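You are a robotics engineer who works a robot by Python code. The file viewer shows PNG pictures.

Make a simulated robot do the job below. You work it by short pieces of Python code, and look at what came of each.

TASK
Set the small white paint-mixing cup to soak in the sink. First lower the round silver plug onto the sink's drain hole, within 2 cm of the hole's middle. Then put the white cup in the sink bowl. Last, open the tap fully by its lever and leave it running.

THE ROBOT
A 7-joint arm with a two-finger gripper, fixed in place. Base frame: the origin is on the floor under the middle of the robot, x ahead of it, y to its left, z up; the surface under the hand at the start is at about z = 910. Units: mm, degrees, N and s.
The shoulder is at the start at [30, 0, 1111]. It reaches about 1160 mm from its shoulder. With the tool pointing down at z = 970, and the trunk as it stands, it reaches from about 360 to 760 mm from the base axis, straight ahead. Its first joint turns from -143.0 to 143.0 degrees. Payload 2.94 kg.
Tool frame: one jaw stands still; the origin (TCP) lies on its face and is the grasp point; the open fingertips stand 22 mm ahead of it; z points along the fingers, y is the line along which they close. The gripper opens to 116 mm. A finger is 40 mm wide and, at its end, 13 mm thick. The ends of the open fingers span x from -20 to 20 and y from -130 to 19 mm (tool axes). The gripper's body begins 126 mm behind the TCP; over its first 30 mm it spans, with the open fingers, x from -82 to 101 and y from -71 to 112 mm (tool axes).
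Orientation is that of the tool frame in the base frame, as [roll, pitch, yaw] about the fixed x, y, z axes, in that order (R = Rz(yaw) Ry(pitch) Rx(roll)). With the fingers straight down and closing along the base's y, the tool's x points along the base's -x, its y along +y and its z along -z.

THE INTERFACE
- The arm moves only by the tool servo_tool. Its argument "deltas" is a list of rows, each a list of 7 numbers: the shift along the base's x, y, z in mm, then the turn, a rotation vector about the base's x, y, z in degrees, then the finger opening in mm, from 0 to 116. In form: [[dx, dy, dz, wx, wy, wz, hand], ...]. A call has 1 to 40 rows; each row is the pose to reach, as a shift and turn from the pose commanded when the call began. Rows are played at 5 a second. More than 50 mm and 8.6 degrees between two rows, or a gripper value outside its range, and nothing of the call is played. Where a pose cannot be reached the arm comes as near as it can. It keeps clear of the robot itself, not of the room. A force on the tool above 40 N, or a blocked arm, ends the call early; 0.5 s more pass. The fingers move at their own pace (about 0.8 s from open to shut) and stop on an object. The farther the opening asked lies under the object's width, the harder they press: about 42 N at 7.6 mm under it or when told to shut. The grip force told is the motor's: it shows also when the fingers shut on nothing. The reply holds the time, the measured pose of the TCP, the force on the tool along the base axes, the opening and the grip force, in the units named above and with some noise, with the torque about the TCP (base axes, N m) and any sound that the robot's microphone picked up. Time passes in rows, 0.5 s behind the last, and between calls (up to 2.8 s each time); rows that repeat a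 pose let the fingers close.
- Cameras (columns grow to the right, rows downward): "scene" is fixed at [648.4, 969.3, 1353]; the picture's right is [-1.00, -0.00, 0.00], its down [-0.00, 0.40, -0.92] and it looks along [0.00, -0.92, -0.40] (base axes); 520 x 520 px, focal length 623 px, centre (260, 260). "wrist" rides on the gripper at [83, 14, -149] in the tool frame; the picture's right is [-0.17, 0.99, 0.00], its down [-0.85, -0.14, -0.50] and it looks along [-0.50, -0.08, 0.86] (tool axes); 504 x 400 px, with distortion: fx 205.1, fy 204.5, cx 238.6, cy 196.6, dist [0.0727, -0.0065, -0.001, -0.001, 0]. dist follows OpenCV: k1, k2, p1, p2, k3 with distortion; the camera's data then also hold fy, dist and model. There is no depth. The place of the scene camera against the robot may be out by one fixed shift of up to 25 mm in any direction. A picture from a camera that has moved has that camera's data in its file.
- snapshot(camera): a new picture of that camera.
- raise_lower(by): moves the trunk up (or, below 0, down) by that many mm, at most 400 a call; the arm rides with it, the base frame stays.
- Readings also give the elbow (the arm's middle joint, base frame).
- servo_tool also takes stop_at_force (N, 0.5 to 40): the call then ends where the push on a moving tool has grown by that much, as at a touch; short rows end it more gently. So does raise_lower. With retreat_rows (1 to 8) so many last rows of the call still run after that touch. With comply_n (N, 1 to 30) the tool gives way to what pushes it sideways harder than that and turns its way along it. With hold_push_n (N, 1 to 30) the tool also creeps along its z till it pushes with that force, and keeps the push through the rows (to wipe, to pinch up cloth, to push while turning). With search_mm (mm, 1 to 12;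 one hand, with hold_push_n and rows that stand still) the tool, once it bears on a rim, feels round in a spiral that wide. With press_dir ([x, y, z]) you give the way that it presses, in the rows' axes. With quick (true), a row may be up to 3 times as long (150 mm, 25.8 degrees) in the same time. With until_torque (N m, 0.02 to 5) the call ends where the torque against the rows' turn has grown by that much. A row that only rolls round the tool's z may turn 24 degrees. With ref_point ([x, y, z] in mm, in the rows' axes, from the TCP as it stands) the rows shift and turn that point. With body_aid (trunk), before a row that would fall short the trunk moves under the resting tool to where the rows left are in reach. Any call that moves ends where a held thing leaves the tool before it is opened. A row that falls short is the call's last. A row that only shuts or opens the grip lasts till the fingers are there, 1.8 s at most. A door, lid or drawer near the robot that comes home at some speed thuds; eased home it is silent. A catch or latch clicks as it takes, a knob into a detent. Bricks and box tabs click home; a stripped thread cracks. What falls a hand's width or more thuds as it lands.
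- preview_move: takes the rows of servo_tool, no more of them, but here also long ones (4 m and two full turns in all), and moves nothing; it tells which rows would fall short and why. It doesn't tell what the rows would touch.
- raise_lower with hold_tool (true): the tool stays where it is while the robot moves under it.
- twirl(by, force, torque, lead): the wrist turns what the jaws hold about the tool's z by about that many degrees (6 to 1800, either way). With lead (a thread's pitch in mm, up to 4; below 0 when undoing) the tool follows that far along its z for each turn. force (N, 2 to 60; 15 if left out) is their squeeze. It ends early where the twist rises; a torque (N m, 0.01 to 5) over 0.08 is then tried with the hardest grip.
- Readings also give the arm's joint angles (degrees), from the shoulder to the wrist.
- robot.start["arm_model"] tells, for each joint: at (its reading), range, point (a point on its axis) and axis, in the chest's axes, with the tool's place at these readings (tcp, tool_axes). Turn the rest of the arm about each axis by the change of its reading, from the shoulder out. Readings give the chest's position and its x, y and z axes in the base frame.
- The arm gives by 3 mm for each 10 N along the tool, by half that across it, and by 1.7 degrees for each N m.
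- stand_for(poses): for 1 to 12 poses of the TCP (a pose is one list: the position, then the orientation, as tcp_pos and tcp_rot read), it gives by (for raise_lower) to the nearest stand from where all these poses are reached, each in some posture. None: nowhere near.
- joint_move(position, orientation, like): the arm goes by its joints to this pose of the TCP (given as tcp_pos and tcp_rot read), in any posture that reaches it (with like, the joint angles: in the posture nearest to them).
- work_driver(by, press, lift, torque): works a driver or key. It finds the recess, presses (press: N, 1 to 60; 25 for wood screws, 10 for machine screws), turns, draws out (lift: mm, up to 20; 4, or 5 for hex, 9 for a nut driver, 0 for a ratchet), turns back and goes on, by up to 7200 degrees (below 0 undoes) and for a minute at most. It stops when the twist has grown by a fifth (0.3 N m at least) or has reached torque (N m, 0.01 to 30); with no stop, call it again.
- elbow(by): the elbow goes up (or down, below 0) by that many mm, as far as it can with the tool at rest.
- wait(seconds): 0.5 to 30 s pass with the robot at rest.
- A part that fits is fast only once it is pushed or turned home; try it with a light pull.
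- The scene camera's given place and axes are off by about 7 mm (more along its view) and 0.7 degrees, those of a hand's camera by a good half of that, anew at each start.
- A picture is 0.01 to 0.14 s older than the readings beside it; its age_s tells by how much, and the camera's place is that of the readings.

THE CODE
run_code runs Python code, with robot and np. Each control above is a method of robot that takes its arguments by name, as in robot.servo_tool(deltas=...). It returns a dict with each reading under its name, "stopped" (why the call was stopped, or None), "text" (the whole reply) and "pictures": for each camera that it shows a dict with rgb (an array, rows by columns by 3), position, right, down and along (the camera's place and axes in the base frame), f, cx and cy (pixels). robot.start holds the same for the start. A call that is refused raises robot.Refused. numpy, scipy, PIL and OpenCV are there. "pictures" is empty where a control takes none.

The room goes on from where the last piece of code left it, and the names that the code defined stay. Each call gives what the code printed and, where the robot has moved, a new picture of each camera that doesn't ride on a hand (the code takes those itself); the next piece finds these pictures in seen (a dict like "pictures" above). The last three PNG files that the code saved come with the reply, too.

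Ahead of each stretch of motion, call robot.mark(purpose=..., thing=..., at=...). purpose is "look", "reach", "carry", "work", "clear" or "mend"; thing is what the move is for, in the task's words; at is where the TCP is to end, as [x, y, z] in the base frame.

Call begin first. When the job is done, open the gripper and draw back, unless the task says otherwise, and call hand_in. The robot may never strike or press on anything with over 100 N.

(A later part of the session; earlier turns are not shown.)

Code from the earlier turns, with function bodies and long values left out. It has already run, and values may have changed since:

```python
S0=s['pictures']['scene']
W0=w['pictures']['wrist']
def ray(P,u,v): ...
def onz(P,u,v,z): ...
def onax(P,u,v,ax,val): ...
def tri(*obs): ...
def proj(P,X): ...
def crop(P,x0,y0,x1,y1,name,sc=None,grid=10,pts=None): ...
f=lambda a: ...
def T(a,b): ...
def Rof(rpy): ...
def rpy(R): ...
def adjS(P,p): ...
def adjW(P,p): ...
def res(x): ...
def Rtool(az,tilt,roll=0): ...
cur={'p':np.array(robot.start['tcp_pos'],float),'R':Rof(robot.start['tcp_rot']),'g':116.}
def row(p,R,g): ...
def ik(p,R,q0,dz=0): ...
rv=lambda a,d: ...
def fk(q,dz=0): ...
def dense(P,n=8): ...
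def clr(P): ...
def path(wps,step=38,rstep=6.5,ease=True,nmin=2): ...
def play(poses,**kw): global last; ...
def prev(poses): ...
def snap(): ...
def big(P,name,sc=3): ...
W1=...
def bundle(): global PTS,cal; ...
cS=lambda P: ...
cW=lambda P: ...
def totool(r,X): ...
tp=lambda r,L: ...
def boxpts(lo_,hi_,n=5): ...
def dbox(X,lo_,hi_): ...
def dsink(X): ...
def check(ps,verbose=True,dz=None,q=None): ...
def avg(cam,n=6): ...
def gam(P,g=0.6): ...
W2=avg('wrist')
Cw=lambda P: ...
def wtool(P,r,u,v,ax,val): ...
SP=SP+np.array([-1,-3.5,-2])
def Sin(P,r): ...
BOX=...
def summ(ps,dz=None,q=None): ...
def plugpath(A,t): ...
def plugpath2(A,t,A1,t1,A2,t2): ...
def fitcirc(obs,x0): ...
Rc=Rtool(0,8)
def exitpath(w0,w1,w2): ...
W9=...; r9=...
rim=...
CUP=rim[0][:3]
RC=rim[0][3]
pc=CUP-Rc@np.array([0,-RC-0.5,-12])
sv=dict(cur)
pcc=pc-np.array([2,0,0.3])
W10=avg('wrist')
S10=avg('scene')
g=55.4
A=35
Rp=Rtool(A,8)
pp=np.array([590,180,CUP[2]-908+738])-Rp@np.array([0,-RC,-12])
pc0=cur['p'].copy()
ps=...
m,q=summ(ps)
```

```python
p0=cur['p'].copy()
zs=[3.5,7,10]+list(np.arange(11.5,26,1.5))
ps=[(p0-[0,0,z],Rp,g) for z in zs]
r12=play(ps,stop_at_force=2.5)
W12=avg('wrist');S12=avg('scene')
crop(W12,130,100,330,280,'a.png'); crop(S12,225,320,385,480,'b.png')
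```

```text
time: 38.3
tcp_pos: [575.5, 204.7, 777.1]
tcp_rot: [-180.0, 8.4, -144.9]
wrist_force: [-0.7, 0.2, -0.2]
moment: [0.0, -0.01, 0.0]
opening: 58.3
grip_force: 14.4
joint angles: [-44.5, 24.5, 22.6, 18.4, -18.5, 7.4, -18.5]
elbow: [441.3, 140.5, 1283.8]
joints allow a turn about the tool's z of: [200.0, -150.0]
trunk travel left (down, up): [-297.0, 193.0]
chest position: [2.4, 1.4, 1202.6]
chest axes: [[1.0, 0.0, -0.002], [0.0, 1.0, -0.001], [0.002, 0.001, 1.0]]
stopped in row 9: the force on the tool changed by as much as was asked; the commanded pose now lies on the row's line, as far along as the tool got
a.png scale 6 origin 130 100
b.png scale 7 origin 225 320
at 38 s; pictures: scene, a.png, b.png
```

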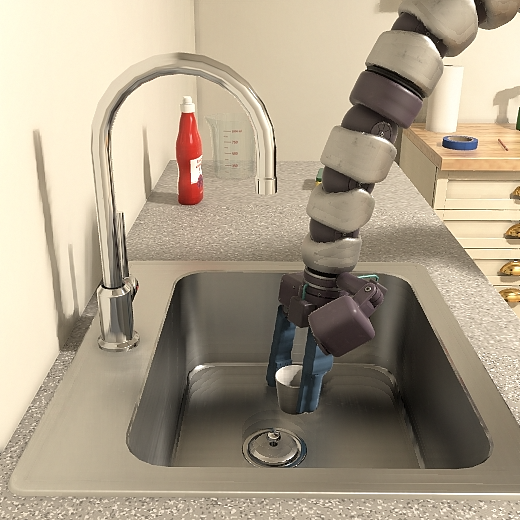

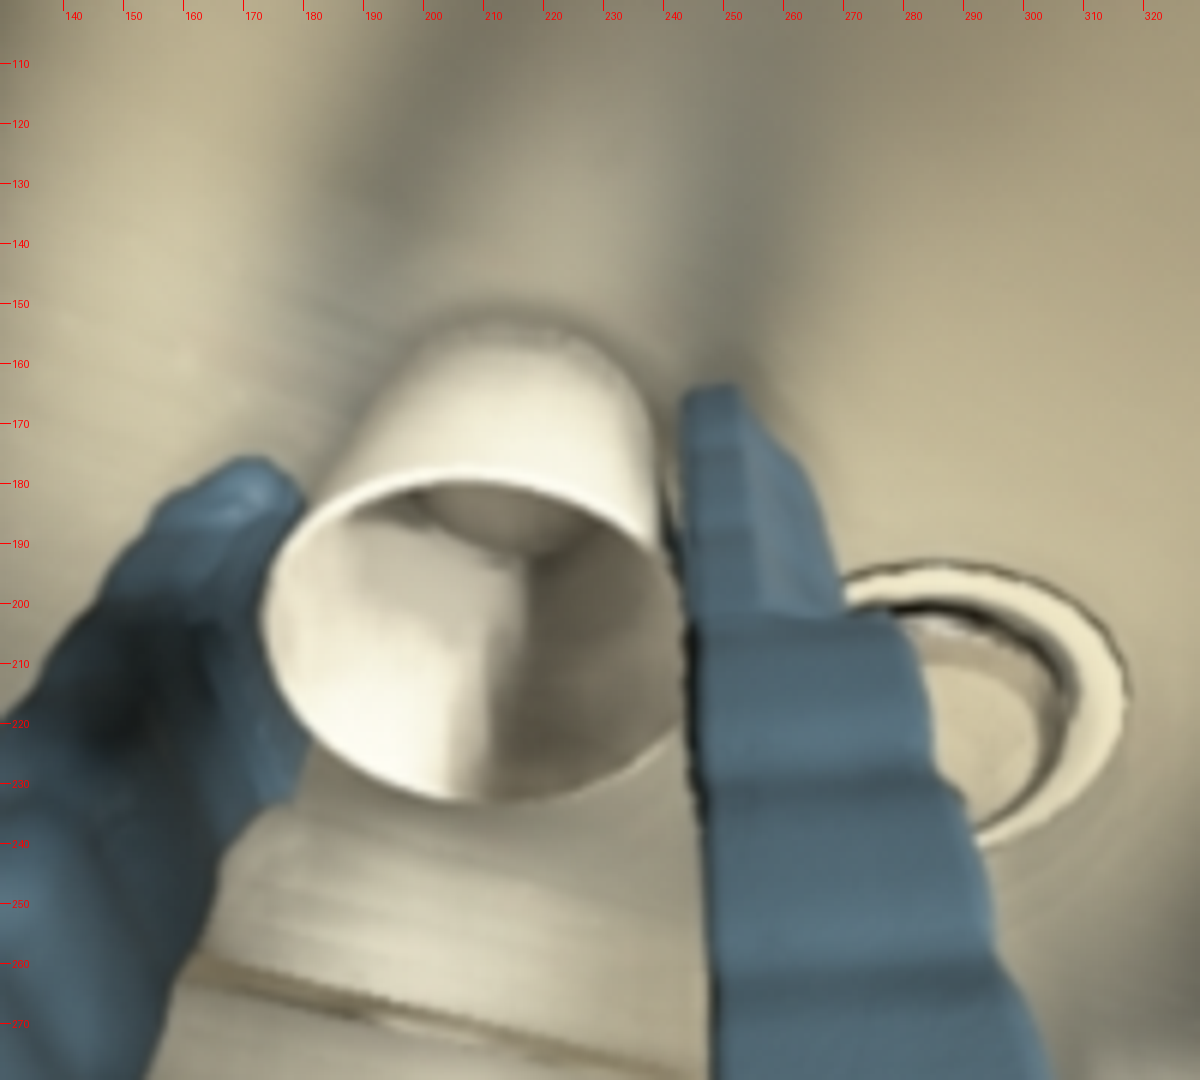

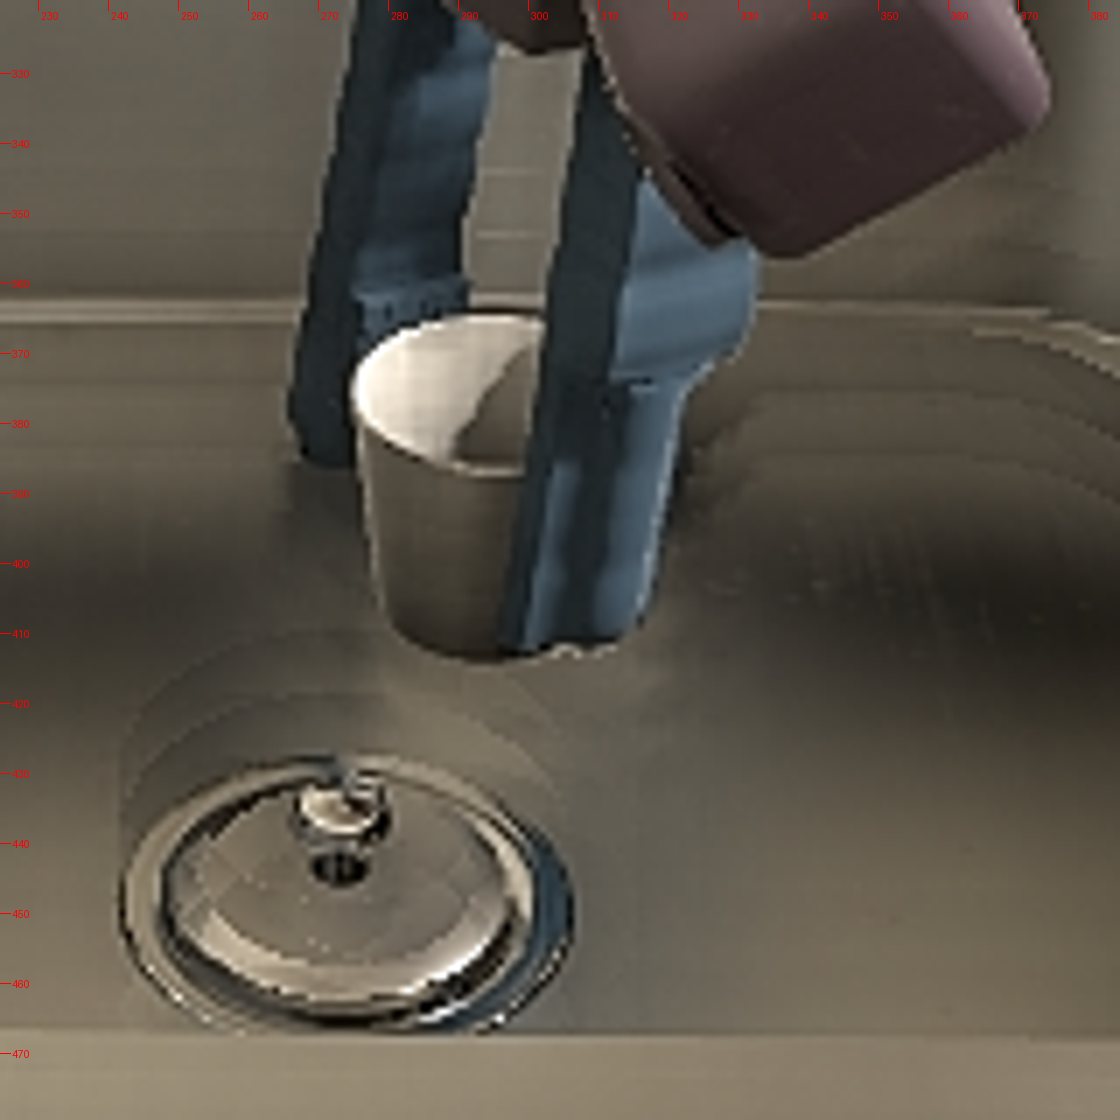

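```python
HUB=np.array([830,222,960.]); TIP=PTS['levertip'].copy(); rod0=(TIP-HUB)/np.linalg.norm(TIP-HUB)
def leverpose(d,rod,L=87,off=(0,-6,-2)):
    y=np.cross(rod,d);y/=np.linalg.norm(y);R=np.stack([np.cross(y,d),y,d],1)
    return HUB+rod*L-R@np.array(off,float),R
STREAM=np.array([[638,281,z] for z in range(740,1115,10)])
def strm(ps): return min(round(dbox((STREAM-p)@R,*b).min()) for p,R,_ in ps for b in BOX.values())
p0=cur['p'].copy();R0=cur['R'].copy()
rel=[(p0,R0,66),(p0+R0[:,1]*3,R0,76),(p0+R0[:,1]*6+[0,0,8],R0,78),(p0+R0[:,1]*6+[-2,-1,30],R0,78),(p0+R0[:,1]*6+[-4,-3,55],R0,78)]
def leverpath(A,t):
    d=Rtool(A,t)[:,2];pl,Rl=leverpose(d,rod0)
    sv=dict(cur);cur.update(p=rel[-1][0],R=R0,g=78)
    ps=path([([600,170,915],Rtool(A,t*.45),62),([695,165,1015],Rtool(A,t*.85),45),(pl-d*55+Rl[:,1]*8,Rl,34)],step=40)
    cur.update(sv);return ps,pl,Rl,d
for A,t in ((30,60),(30,70),(40,50),(40,60),(40,70),(50,60)):
    ps,pl,Rl,d=leverpath(A,t); m,q=summ(rel+ps+[(pl,Rl,30)]); print(A,t,m,q.round()); prev(rel+ps+[(pl,Rl,30)])
    Fw=[(*leverpose(d,rv(np.array([0,-1,0]),a)@rod0),12) for a in range(0,91,10)]
    Ow=[(*leverpose(d,rv(np.array([1,0,0]),a)@rod0),12) for a in range(0,51,10)]
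    for nm,X in(('  fwd',Fw),('  out',Ow)):
        m2,q2=summ(X,q=q);print(nm,m2,q2.round(),'stream',strm(X))
```

```text
30 60 {'e': 25, 'armsp': 85, 'handsp': 8, 'armsk': 98, 'cam': 40, 'brk': 74, 'side': 79, 'palm': 51} [-34.  20.  24.  18. -72.  -7.  35.]
18 every row is in reach
  fwd {'e': 0, 'armsp': 90, 'handsp': -12, 'armsk': 113, 'cam': 97, 'brk': 52, 'side': 21, 'palm': 90} [ -41.   20.   36.   22.  -59.  -10. -140.] stream 3
  out {'e': 0, 'armsp': 94, 'handsp': 16, 'armsk': 160, 'cam': 138, 'brk': 211, 'side': 201, 'palm': 94} [-20.  22.  18.  19. -69. -10.  96.] stream 36
30 70 {'e': 67, 'armsp': 85, 'handsp': 16, 'armsk': 98, 'cam': 40, 'brk': 74, 'side': 79, 'palm': 51} [-49.  21.  36.  16. -77. -11.  31.]
19 every row is in reach
  fwd {'e': 0, 'armsp': 97, 'handsp': -8, 'armsk': 81, 'cam': 61, 'brk': 19, 'side': 9, 'palm': 72} [ -39.   23.   36.   22.  -61.  -16. -130.] stream 7
  out {'e': 0, 'armsp': 99, 'handsp': 20, 'armsk': 128, 'cam': 116, 'brk': 183, 'side': 186, 'palm': 70} [-32.  23.  29.  18. -73. -14.  82.] stream 31
40 50 {'e': 0, 'armsp': 85, 'handsp': 15, 'armsk': 98, 'cam': 40, 'brk': 74, 'side': 79, 'palm': 51} [-43.  22.  28.  11.  37.  12. -79.]
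17 every row is in reach
  fwd {'e': 36, 'armsp': 85, 'handsp': 1, 'armsk': 137, 'cam': 130, 'brk': 81, 'side': 26, 'palm': 96} [ -21.   21.   16.   22.  -74.   -8. -105.] stream 21
  out {'e': 0, 'armsp': 116, 'handsp': 17, 'armsk': 189, 'cam': 153, 'brk': 234, 'side': 214, 'palm': 119} [-31.  23.  24.  12.  48.  12. -15.] stream 58
40 60 {'e': 0, 'armsp': 85, 'handsp': 17, 'armsk': 98, 'cam': 40, 'brk': 74, 'side': 79, 'palm': 51} [-13.  21.   9.  18. -79. -11.  48.]
18 every row is in reach
  fwd {'e': 0, 'armsp': 117, 'handsp': 4, 'armsk': 105, 'cam': 94, 'brk': 42, 'side': 13, 'palm': 82} [ -25.   22.   24.   22.  -71.  -12. -113.] stream 24
  out {'e': 0, 'armsp': 123, 'handsp': 17, 'armsk': 160, 'cam': 125, 'brk': 208, 'side': 201, 'palm': 91} [ -5.  23.   7.  18. -80. -12. 112.] stream 52
40 70 {'e': 14, 'armsp': 85, 'handsp': 18, 'armsk': 98, 'cam': 40, 'brk': 74, 'side': 79, 'palm': 51} [-22.  22.  18.  19. -74. -14.  32.]
19 every row is in reach
  fwd {'e': 0, 'armsp': 126, 'handsp': 11, 'armsk': 71, 'cam': 59, 'brk': 8, 'side': -5, 'palm': 62} [ -39.   24.   36.   20.  -83.  -16. -101.] stream 31
  out {'e': 0, 'armsp': 129, 'handsp': 18, 'armsk': 128, 'cam': 100, 'brk': 178, 'side': 184, 'palm': 67} [-11.  24.  14.  18. -75. -16.  89.] stream 53
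50 60 {'e': 0, 'armsp': 85, 'handsp': 15, 'armsk': 98, 'cam': 40, 'brk': 74, 'side': 79, 'palm': 51} [ -33.   24.   26.   11.   61.   16. -106.]
19 every row is in reach
  fwd {'e': 103, 'armsp': 120, 'handsp': 15, 'armsk': 148, 'cam': 96, 'brk': 37, 'side': 8, 'palm': 75} [ -56.   37.   36.   -3.   59.   27. -172.] stream 50
  out {'e': 0, 'armsp': 151, 'handsp': 15, 'armsk': 160, 'cam': 116, 'brk': 206, 'side': 200, 'palm': 91} [-20.  25.  20.  12.  67.  17. -46.] stream 74
at 38 s; pictures: scene
```

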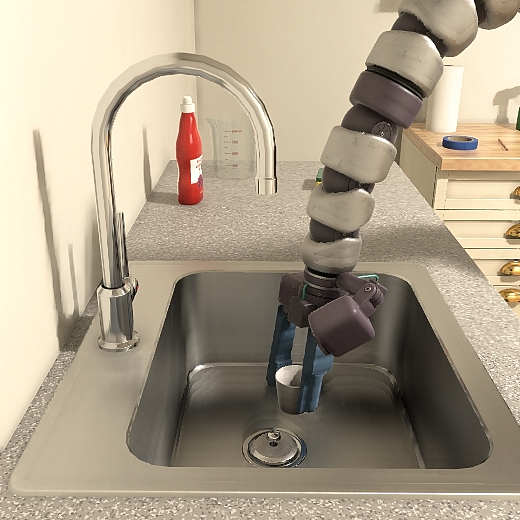

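```python
def rigid(pl,Rl,ax,angs,g=12): 
    return [(HUB+rv(np.array(ax,float),a)@(pl-HUB),rv(np.array(ax,float),a)@Rl,g) for a in angs]
for A,t in ((45,40),(45,50),(55,40),(55,50),(65,50)):
    ps,pl,Rl,d=leverpath(A,t); m,q=summ(rel+ps+[(pl,Rl,30)]); print(A,t,m,q.round()); 
    Fw=rigid(pl,Rl,[0,-1,0],range(0,61,10)); Ow=rigid(pl,Rl,[1,0,0],range(0,46,15))
    for nm,X in(('  fwd',Fw),('  out',Ow)):
        m2,q2=summ(X,q=q);print(nm,m2,q2.round(),'stream',strm(X),'side',[round(dbox((SP-p)@R,*BOX['side']).min()-12) for p,R,_ in X]); prev(rel+ps+X)
```

```text
45 40 {'e': 0, 'armsp': 85, 'handsp': 3, 'armsk': 98, 'cam': 40, 'brk': 74, 'side': 79, 'palm': 51} [-34.  24.  20.   8.  25.  16. -61.]
  fwd {'e': 65, 'armsp': 96, 'handsp': -12, 'armsk': 3, 'cam': 24, 'brk': 89, 'side': 116, 'palm': 77} [ -63.   37.   36.   13.  144.   28. -172.] stream 5 side [9, 8, -5, -12, 11, 44, 77]
23 would fall short: row 20, 21, 22, 23 (row 20: joint 3, 7 at its end (1 is at the shoulder); short by 7.0 mm and 4.0 degrees; another posture of the arm reaches the last pose; with body_aid the robot looks for a place from which the rows are in reach)
  out {'e': 0, 'armsp': 106, 'handsp': 9, 'armsk': 108, 'cam': 55, 'brk': 147, 'side': 158, 'palm': 65} [-14.  32.  18.   7.  85.  27. -85.] stream 72 side [9, 62, 121, 168]
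20 every row is in reach
45 50 {'e': 0, 'armsp': 85, 'handsp': 15, 'armsk': 98, 'cam': 40, 'brk': 74, 'side': 79, 'palm': 51} [-39.  23.  26.  10.  40.  14. -82.]
  fwd {'e': 44, 'armsp': 113, 'handsp': 1, 'armsk': 1, 'cam': 15, 'brk': 57, 'side': 88, 'palm': 46} [ -60.   37.   36.   13.  140.   30. -172.] stream 20 side [30, 21, 1, 9, 39, 71, 103]
24 would fall short: row 21, 22, 23, 24 (row 21: joint 3, 7 at its end (1 is at the shoulder); short by 10.0 mm and 5.0 degrees; another posture of the arm reaches the last pose; with body_aid the robot looks for a place from which the rows are in reach)
  out {'e': 0, 'armsp': 128, 'handsp': 15, 'armsk': 79, 'cam': 31, 'brk': 122, 'side': 140, 'palm': 48} [-18.  33.  21.   8.  98.  28. -96.] stream 64 side [30, 81, 126, 164]
21 every row is in reach
55 40 {'e': 0, 'armsp': 85, 'handsp': 15, 'armsk': 98, 'cam': 40, 'brk': 74, 'side': 79, 'palm': 51} [-26.  26.  16.   6.  32.  20. -69.]
  fwd {'e': 68, 'armsp': 110, 'handsp': 3, 'armsk': 23, 'cam': 12, 'brk': 81, 'side': 106, 'palm': 75} [ -58.   37.   36.   11.  129.   27. -172.] stream 17 side [26, 22, 3, 3, 26, 53, 84]
25 would fall short: row 23, 24, 25 (row 23: joint 5, 7 at its end (1 is at the shoulder); short by 7.0 mm and 4.0 degrees; another posture of the arm reaches the last pose; with body_aid the robot looks for a place from which the rows are in reach)
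  out {'e': 0, 'armsp': 120, 'handsp': 15, 'armsk': 98, 'cam': 39, 'brk': 134, 'side': 146, 'palm': 64} [ -2.  35.  10.   3.  87.  28. -85.] stream 83 side [26, 78, 138, 184]
22 every row is in reach
55 50 {'e': 0, 'armsp': 85, 'handsp': 15, 'armsk': 98, 'cam': 40, 'brk': 74, 'side': 79, 'palm': 51} [-31.  25.  22.   8.  44.  19. -87.]
  fwd {'e': 50, 'armsp': 131, 'handsp': 15, 'armsk': 25, 'cam': -10, 'brk': 47, 'side': 74, 'palm': 46} [ -55.   37.   36.   11.  126.   29. -172.] stream 38 side [47, 33, 16, 28, 53, 80, 109]
25 would fall short: row 23, 24, 25 (row 23: joint 3, 7 at its end (1 is at the shoulder); short by 15.0 mm and 9.0 degrees; another posture of the arm reaches the last pose; with body_aid the robot looks for a place from which the rows are in reach)
  out {'e': 0, 'armsp': 149, 'handsp': 15, 'armsk': 66, 'cam': 15, 'brk': 107, 'side': 126, 'palm': 46} [ -5.  36.  12.   4.  99.  29. -95.] stream 84 side [47, 96, 148, 185]
22 every row is in reach
65 50 {'e': 0, 'armsp': 85, 'handsp': 17, 'armsk': 98, 'cam': 40, 'brk': 74, 'side': 79, 'palm': 51} [-20.  28.  15.   5.  48.  23. -88.]
  fwd {'e': 50, 'armsp': 146, 'handsp': 17, 'armsk': 48, 'cam': 0, 'brk': 35, 'side': 63, 'palm': 41} [ -52.   37.   36.    9.  115.   29. -172.] stream 57 side [63, 46, 38, 48, 67, 87, 115]
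26 would fall short: row 24, 25, 26 (row 24: joint 3, 7 at its end (1 is at the shoulder); short by 6.0 mm and 4.0 degrees; another posture of the arm reaches the last pose; with body_aid the robot looks for a place from which the rows are in reach)
  out {'e': 15, 'armsp': 156, 'handsp': 17, 'armsk': 64, 'cam': 0, 'brk': 92, 'side': 112, 'palm': 43} [ 10.  37.   3.   2.  95.  28. -98.] stream 105 side [63, 114, 169, 207]
23 would fall short: row 23 (row 23: joint 2 at its end (1 is at the shoulder); short by 12.0 mm and 8.0 degrees; the last pose is in reach with the trunk moved by -100.0 mm; with body_aid the robot looks for a place from which the rows are in reach)
at 38 s; pictures: scene
```

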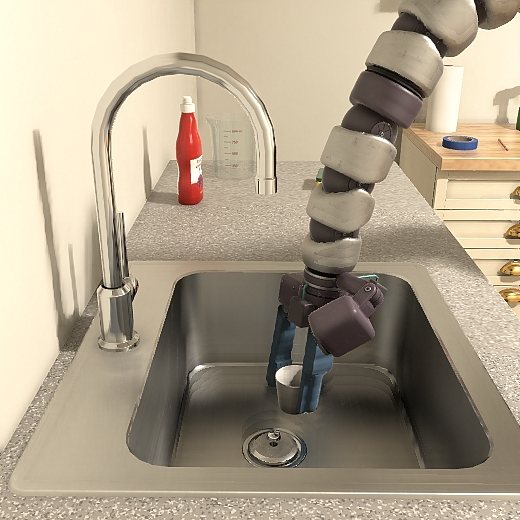

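```python
ps,pl,Rl,d=leverpath(55,50)
check(rel+ps)
if prev(rel+ps):
    robot.mark(purpose='clear',thing='white cup',at=list(map(float,rel[-1][0])))
    r13=play(rel)
    if not r13['stopped'] and prev(ps):
        robot.mark(purpose='reach',thing='tap lever',at=list(map(float,pl)))
        r14=play(ps)
        W14=avg('wrist');S14=avg('scene')
        big(W14,'w.png'); big(S14,'s.png',3); crop(gam(W14,.8),170,90,310,230,'a.png')
```

```text
[576. 205. 777.] e 0 arm-spout 86 hand-spout side 124 | arm-sink 89 hand-sink cam 42 [-44.  25.  22.  18. -17.   7. -20.]
[574. 207. 777.] e 0 arm-spout 85 hand-spout side 124 | arm-sink 91 hand-sink cam 40 [-45.  25.  22.  18. -17.   7. -19.]
[572. 210. 785.] e 0 arm-spout 83 hand-spout side 117 | arm-sink 97 hand-sink cam 40 [-45.  24.  23.  19. -20.   8. -17.]
[570. 209. 807.] e 0 arm-spout 79 hand-spout side 98 | arm-sink 108 hand-sink cam 43 [-44.  23.  23.  19. -27.   8. -12.]
[568. 207. 832.] e 0 arm-spout 76 hand-spout side 77 | arm-sink 123 hand-sink mov 45 [-42.  21.  22.  20. -33.   8.  -6.]
[568. 203. 837.] e 0 arm-spout 82 hand-spout side 75 | arm-sink 121 hand-sink mov 44 [-41.  21.  23.  21. -34.   8.  -9.]
[570. 195. 849.] e 0 arm-spout 92 hand-spout side 74 | arm-sink 120 hand-sink mov 41 [-39.  20.  23.  21. -36.   7. -14.]
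[576. 185. 865.] e 0 arm-spout 104 hand-spout side 77 | arm-sink 121 hand-sink mov 37 [-37.  19.  25.  22. -37.   7. -23.]
[585. 176. 886.] e 0 arm-spout 115 hand-spout side 84 | arm-sink 128 hand-sink mov 39 [-35.  18.  27.  22. -36.   7. -34.]
[600. 170. 915.] e 0 arm-spout 128 hand-spout side 85 | arm-sink 143 hand-sink mov 43 [-33.  17.  30.  22. -34.   7. -45.]
[622. 168. 945.] e 0 arm-spout 140 hand-spout side 79 | arm-sink 160 hand-sink mov 54 [-34.  16.  33.  21. -29.   8. -56.]
[647. 166. 972.] e 0 arm-spout 150 hand-spout side 79 | arm-sink 175 hand-sink mov 69 [-35.  15.  36.  20. -18.   9. -70.]
[675. 165. 998.] e 0 arm-spout 159 hand-spout side 77 | arm-sink 189 hand-sink mov 84 [-36.  15.  36.  18.  -4.  10. -83.]
[ 704.  165. 1022.] e 0 arm-spout 164 hand-spout side 71 | arm-sink 204 hand-sink mov 93 [-37.  16.  35.  16.   8.  13. -90.]
[ 733.  170. 1044.] e 0 arm-spout 165 hand-spout side 62 | arm-sink 219 hand-sink mov 111 [-37.  18.  33.  14.  18.  15. -93.]
[ 764.  179. 1064.] e 0 arm-spout 162 hand-spout side 55 | arm-sink 233 hand-sink fix 126 [-36.  19.  30.  12.  27.  17. -92.]
[ 785.  187. 1076.] e 0 arm-spout 158 hand-spout side 50 | arm-sink 242 hand-sink fix 137 [-34.  21.  28.  11.  32.  18. -90.]
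[ 795.  191. 1081.] e 0 arm-spout 155 hand-spout side 47 | arm-sink 247 hand-sink fix 143 [-33.  21.  26.  10.  34.  18. -88.]
18 every row is in reach
time: 40.4
tcp_pos: [566.6, 208.7, 832.8]
tcp_rot: [-179.9, 7.9, -144.9]
wrist_force: [0.0, -0.5, 0.0]
moment: [-0.01, -0.01, 0.01]
opening: 78.1
grip_force: 0.0
joint angles: [-40.9, 21.2, 21.2, 20.6, -32.7, 8.1, -5.0]
elbow: [435.7, 127.1, 1332.3]
joints allow a turn about the tool's z of: [180.0, -160.0]
trunk travel left (down, up): [-297.0, 193.0]
chest position: [2.3, 1.3, 1202.6]
chest axes: [[1.0, 0.0, -0.002], [0.0, 1.0, -0.0009], [0.002, 0.0009, 1.0]]
13 every row is in reach
time: 43.5
tcp_pos: [793.3, 191.9, 1082.5]
tcp_rot: [176.8, 49.8, -129.2]
wrist_force: [0.2, 0.5, -0.1]
moment: [0.0, -0.06, 0.02]
opening: 33.9
grip_force: 0.0
joint angles: [-33.3, 20.8, 26.3, 10.7, 33.0, 17.8, -88.8]
elbow: [455.9, -0.4, 1385.6]
joints allow a turn about the tool's z of: [270.0, -90.0]
trunk travel left (down, up): [-297.0, 193.0]
chest position: [4.1, 0.6, 1202.6]
chest axes: [[1.0, -0.0001, -0.0023], [0.0001, 1.0, -0.0004], [0.0023, 0.0004, 1.0]]
a.png scale 8 origin 170 90
at 43 s; pictures: scene, w.png, s.png, a.png
```

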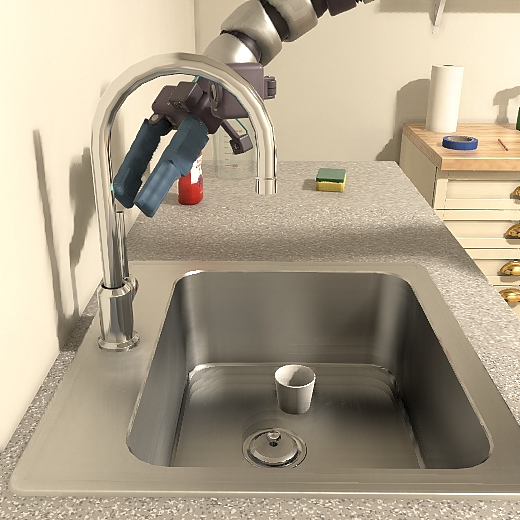

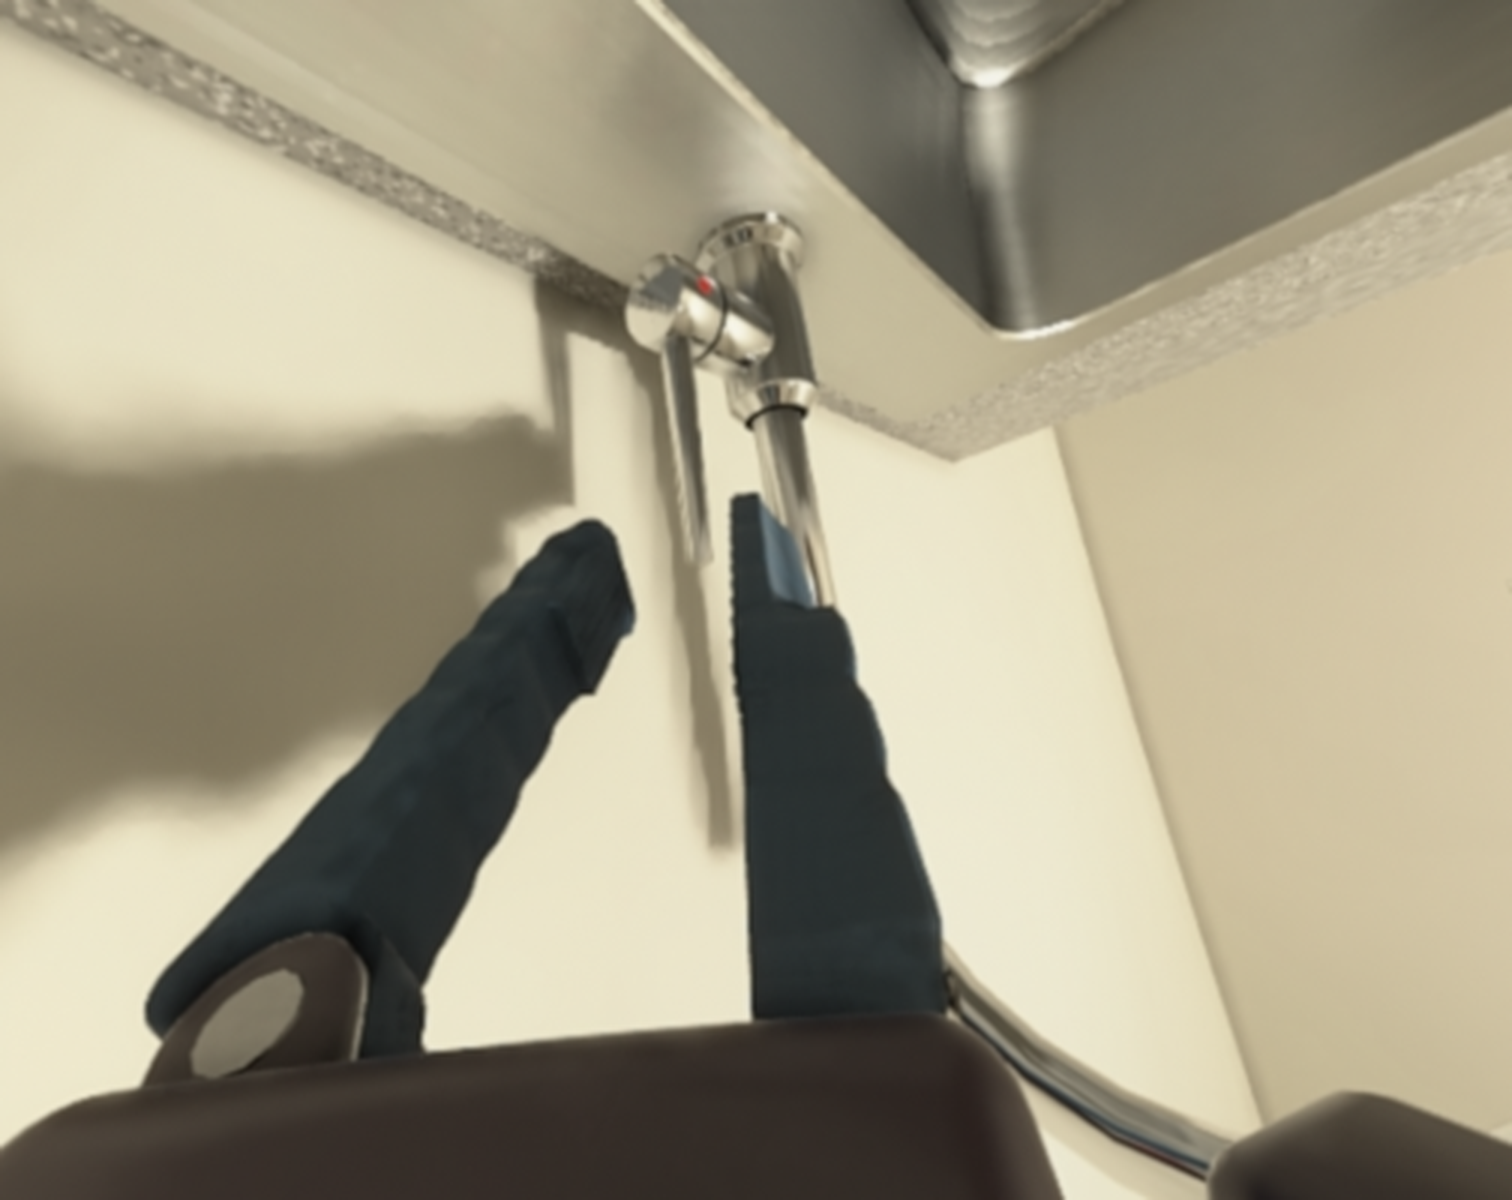

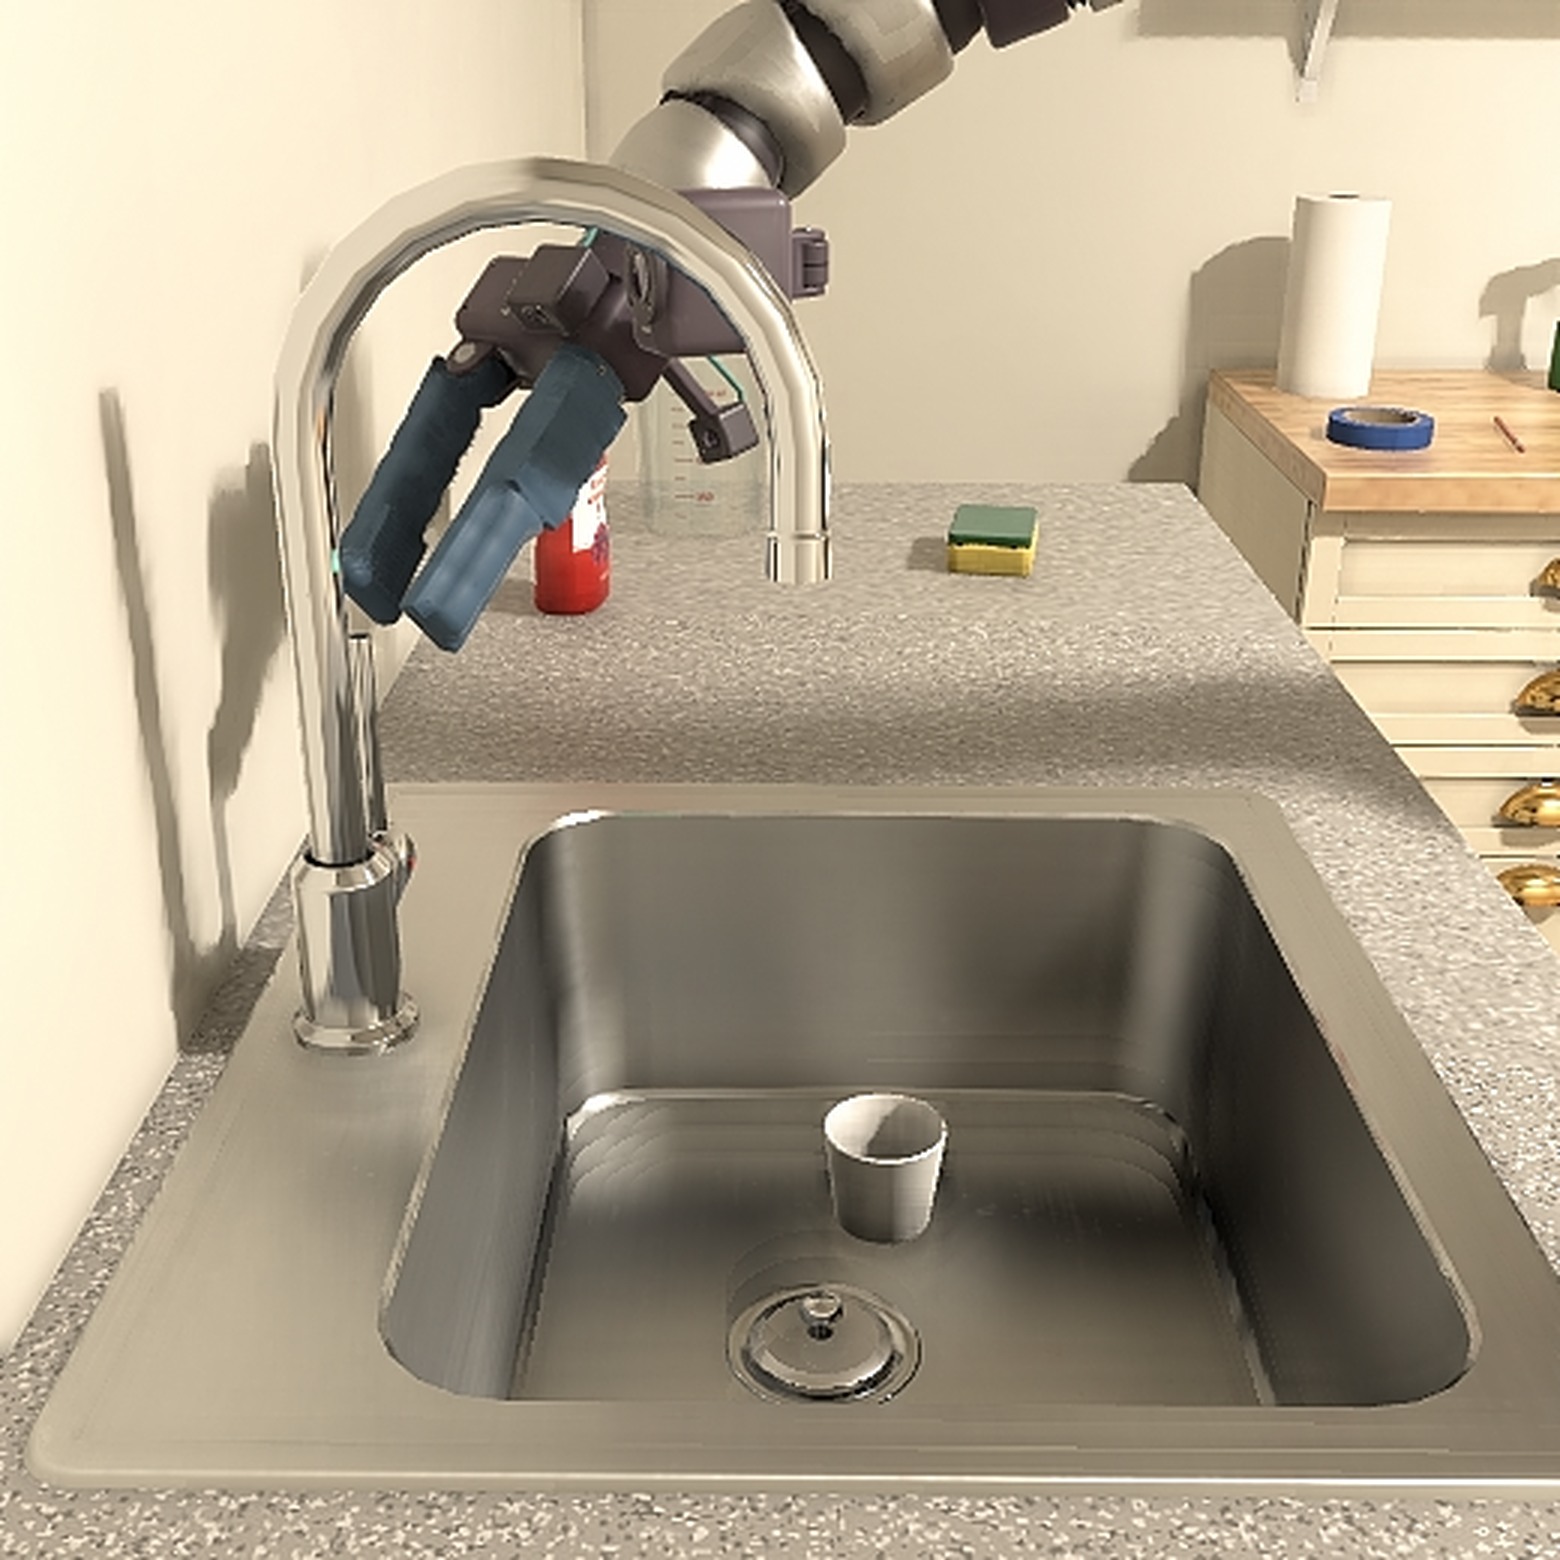

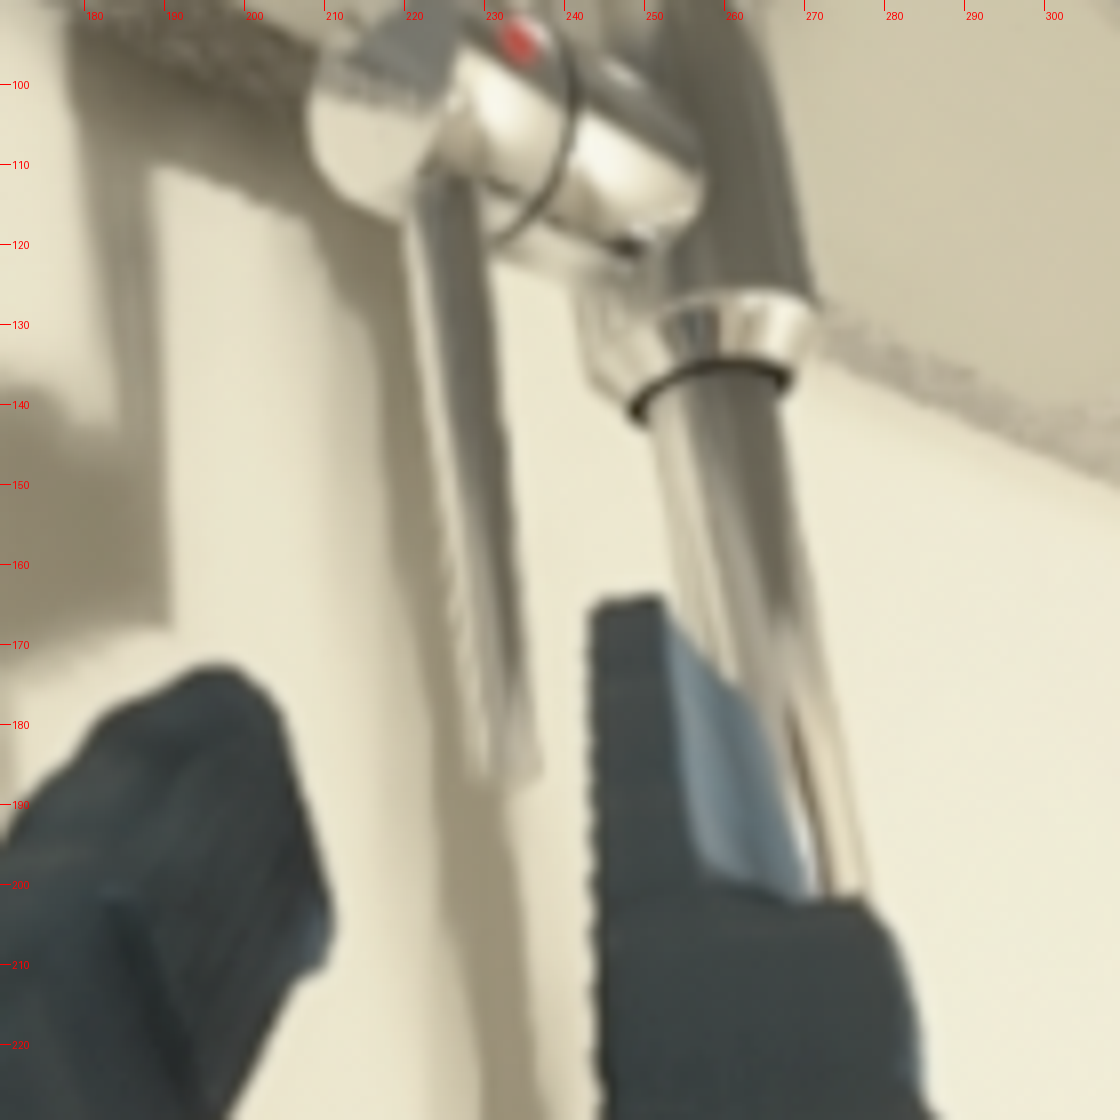

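```python
t14,e=tri((cS(S14),119.3,212),(cW(W14),232.7,186.7),(cW(W1),307,244.3)); print('tip',t14,e,totool(r14,t14))
b14,e=tri((cW(W14),224.7,116),(cW(W2),128.8,217),(cW(W1),300.8,201.3)); print('root',b14,e,totool(r14,b14))
rd,e=tri((cW(W14),234.5,94.7),(cW(W2),119.3,202.3),(cS(S14),137,287)); print('red',rd,e)
print(wtool(W14,r14,243,165.5,2,22),wtool(W14,r14,243.5,200,0,17))
crop(W14,190,60,290,160,'a.png')
```

```text
tip [ 829.   214.6 1065.5] [0.6, 1.0, 1.0] [-12.9 -15.6  40.8]
root [829.  221.8 976.6] [2.1, 0.4, 1.9] [ 51.4 -14.5 102.6]
red [812.1 224.5 961.2] [0.4, 0.3, 0.6]
[16.4  1.1 22. ] [ 17.    0.8 -40.6]
a.png scale 12 origin 190 60
at 43 s; pictures: a.png
```

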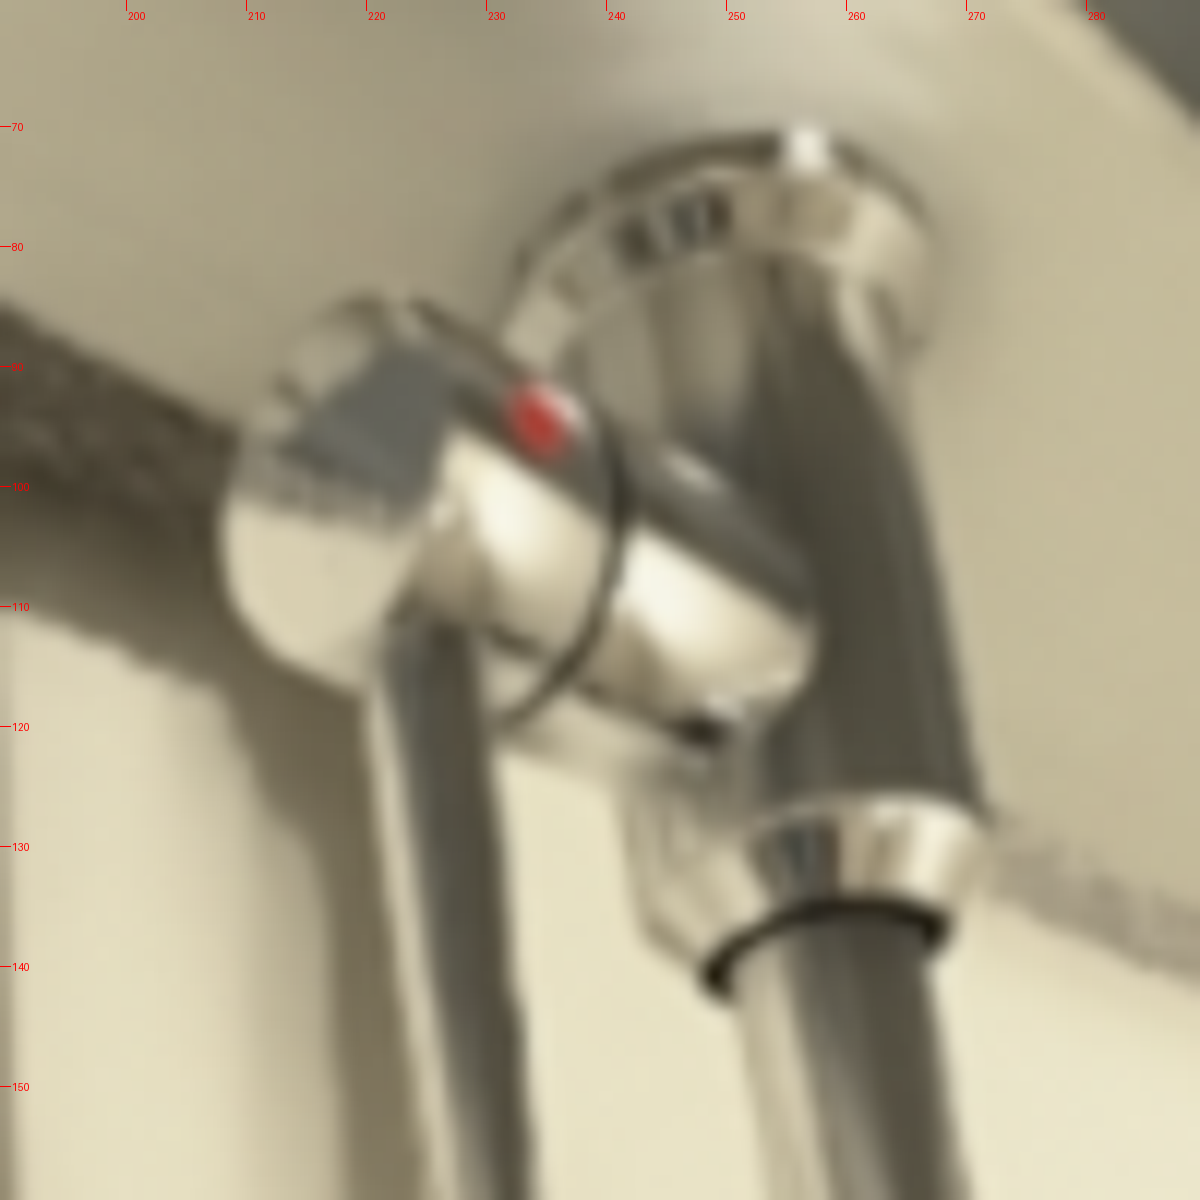

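```python
HUB=np.array([829.3,223,961.])
pl=cur['p']+Rof(r14['tcp_rot'])@np.array([-0.6,-11,50.6]); yv=Rl[:,1]
robot.mark(purpose='reach',thing='tap lever',at=list(map(float,pl)))
ps=path([(pl-d*18+yv*7,Rl,27),(pl+yv*4,Rl,21)],step=20)+[(pl+yv*1,Rl,14),(pl,Rl,5),(pl,Rl,5)]
r15=play(ps)
W15=avg('wrist');S15=avg('scene')
crop(gam(W15,.75),160,60,340,240,'a.png'); crop(S15,70,150,230,310,'b.png')
```

```text
time: 45.0
tcp_pos: [823.7, 219.7, 1048.5]
tcp_rot: [176.5, 49.9, -129.4]
wrist_force: [-6.6, 1.0, -0.3]
moment: [-0.12, 0.09, -0.02]
opening: 10.7
grip_force: 29.2
joint angles: [-34.7, 25.2, 24.3, 7.2, 42.6, 19.5, -86.0]
elbow: [479.2, 36.1, 1338.2]
joints allow a turn about the tool's z of: [260.0, -110.0]
trunk travel left (down, up): [-297.0, 193.0]
chest position: [1.9, 1.3, 1202.2]
chest axes: [[1.0, 0.0003, -0.0019], [-0.0003, 1.0, -0.0006], [0.0019, 0.0006, 1.0]]
a.png scale 6 origin 160 60
b.png scale 7 origin 70 150
at 45 s; pictures: scene, a.png, b.png
```

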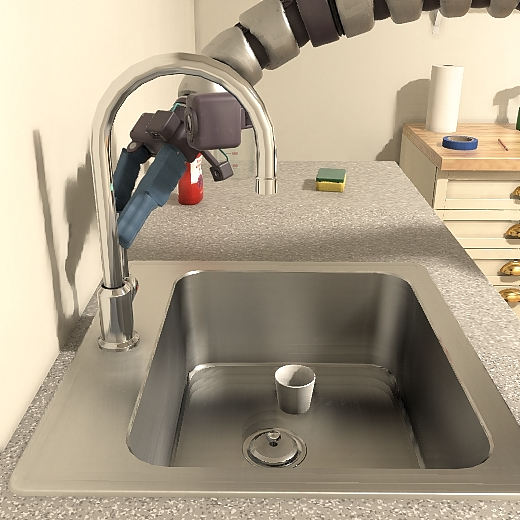

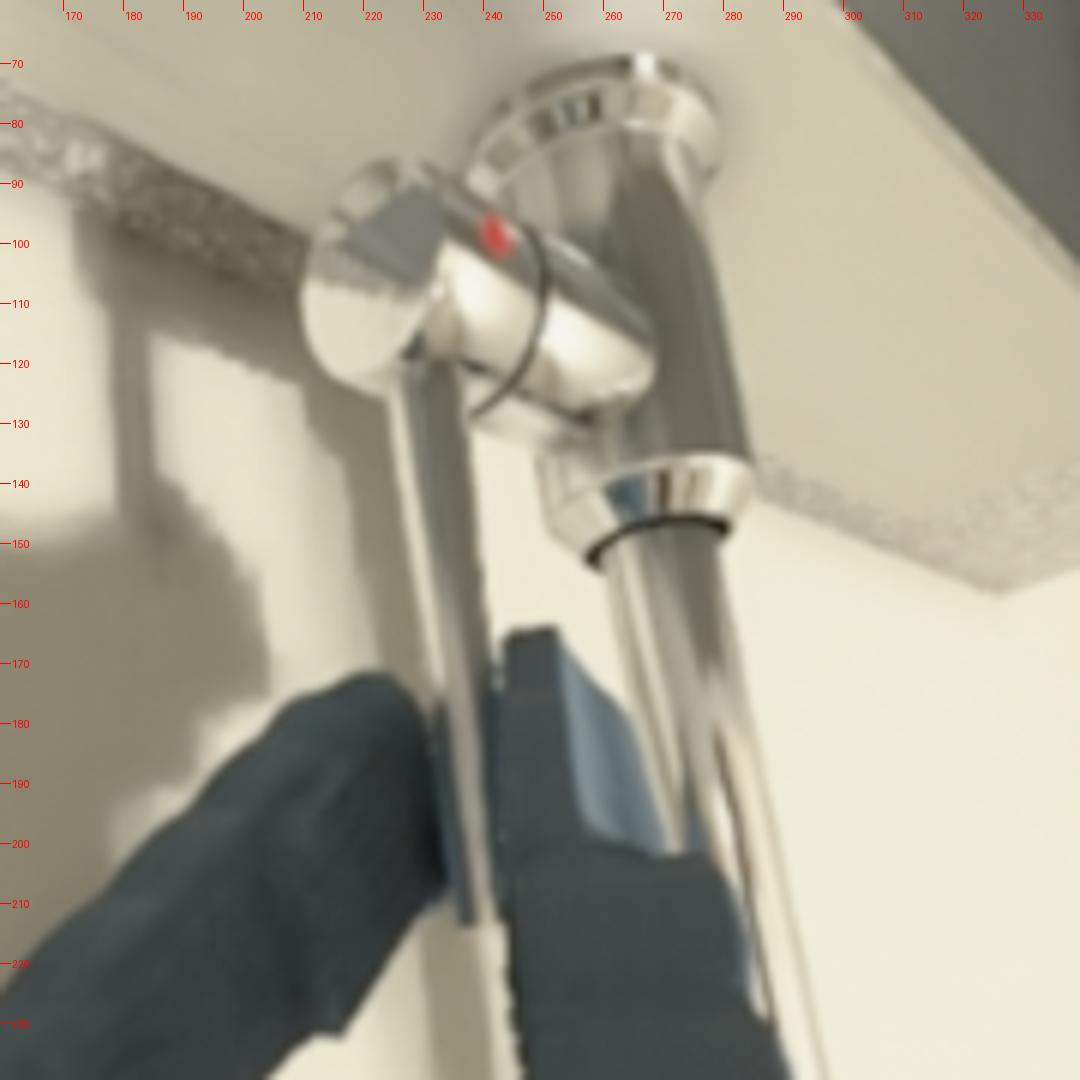

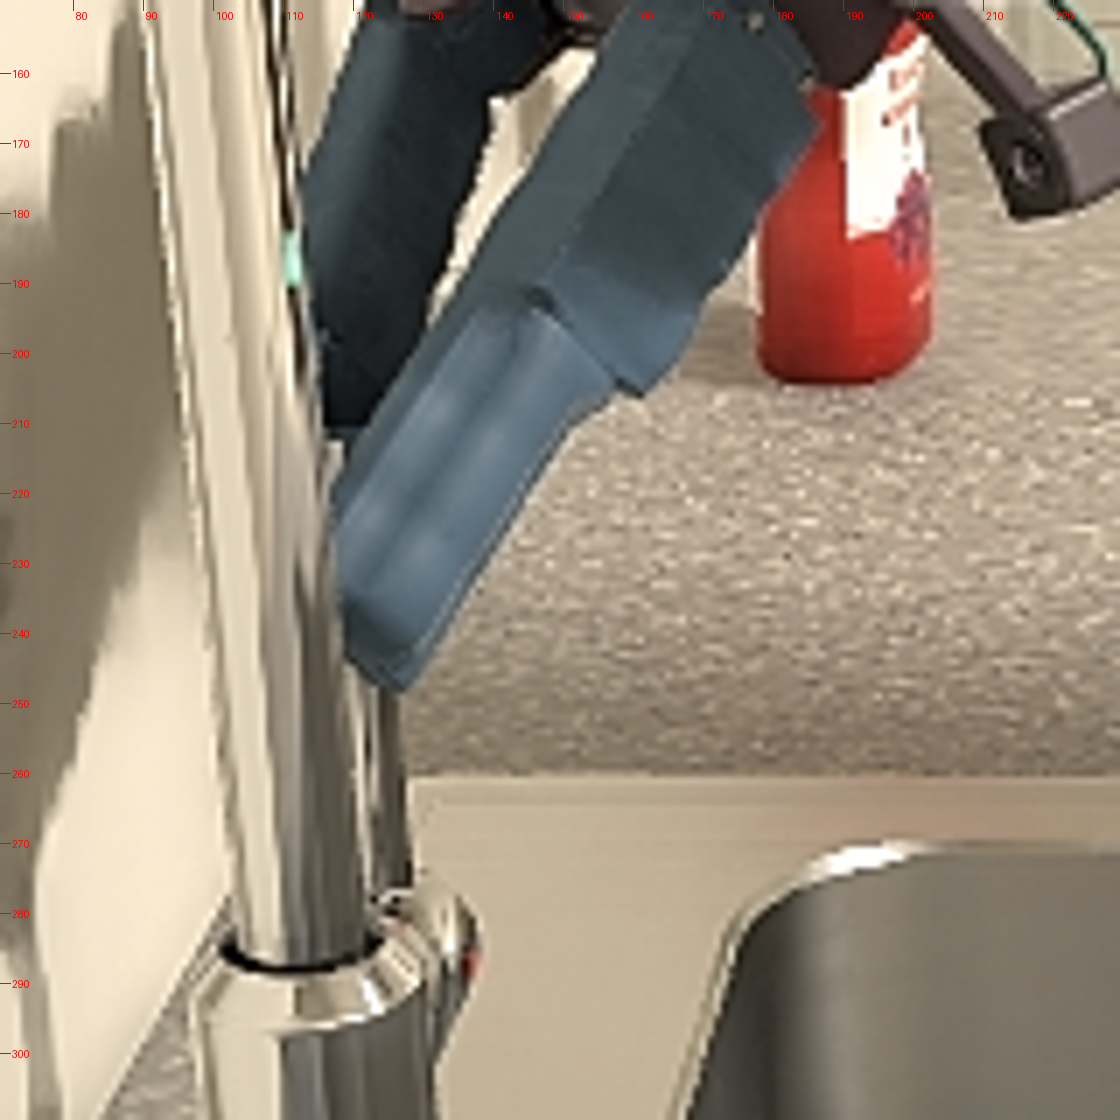

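```python
p0=cur['p'].copy(); u=np.array([-1,-1,0])/np.sqrt(2)
robot.mark(purpose='work',thing='tap lever',at=list(map(float,p0+u*16)))
ps=[(p0+u*s,Rl,5) for s in (2,4,6,8.5,11,13.5,16)]
r16=play(ps,comply_n=5,stop_at_force=22)
W16=avg('wrist');S16=avg('scene')
crop(gam(W16,.75),160,60,340,240,'a.png'); crop(S16,70,150,290,370,'b.png')
```

```text
time: 47.0
tcp_pos: [817.9, 218.3, 1048.7]
tcp_rot: [-179.5, 50.0, -126.2]
wrist_force: [3.3, 2.0, 0.2]
moment: [-0.36, -0.42, -0.05]
opening: 10.7
grip_force: 29.0
joint angles: [-36.3, 24.0, 25.5, 8.7, 40.8, 17.9, -90.4]
elbow: [471.1, 36.7, 1347.4]
joints allow a turn about the tool's z of: [260.0, -100.0]
trunk travel left (down, up): [-298.0, 192.0]
chest position: [2.2, 0.3, 1203.9]
chest axes: [[1.0, -0.0012, -0.0027], [0.0012, 1.0, -0.0009], [0.0027, 0.0009, 1.0]]
stopped in row 7: the force on the tool changed by as much as was asked; the commanded pose now lies on the row's line, as far along as the tool got
a.png scale 6 origin 160 60
b.png scale 5 origin 70 150
at 48 s; pictures: scene, a.png, b.png
```

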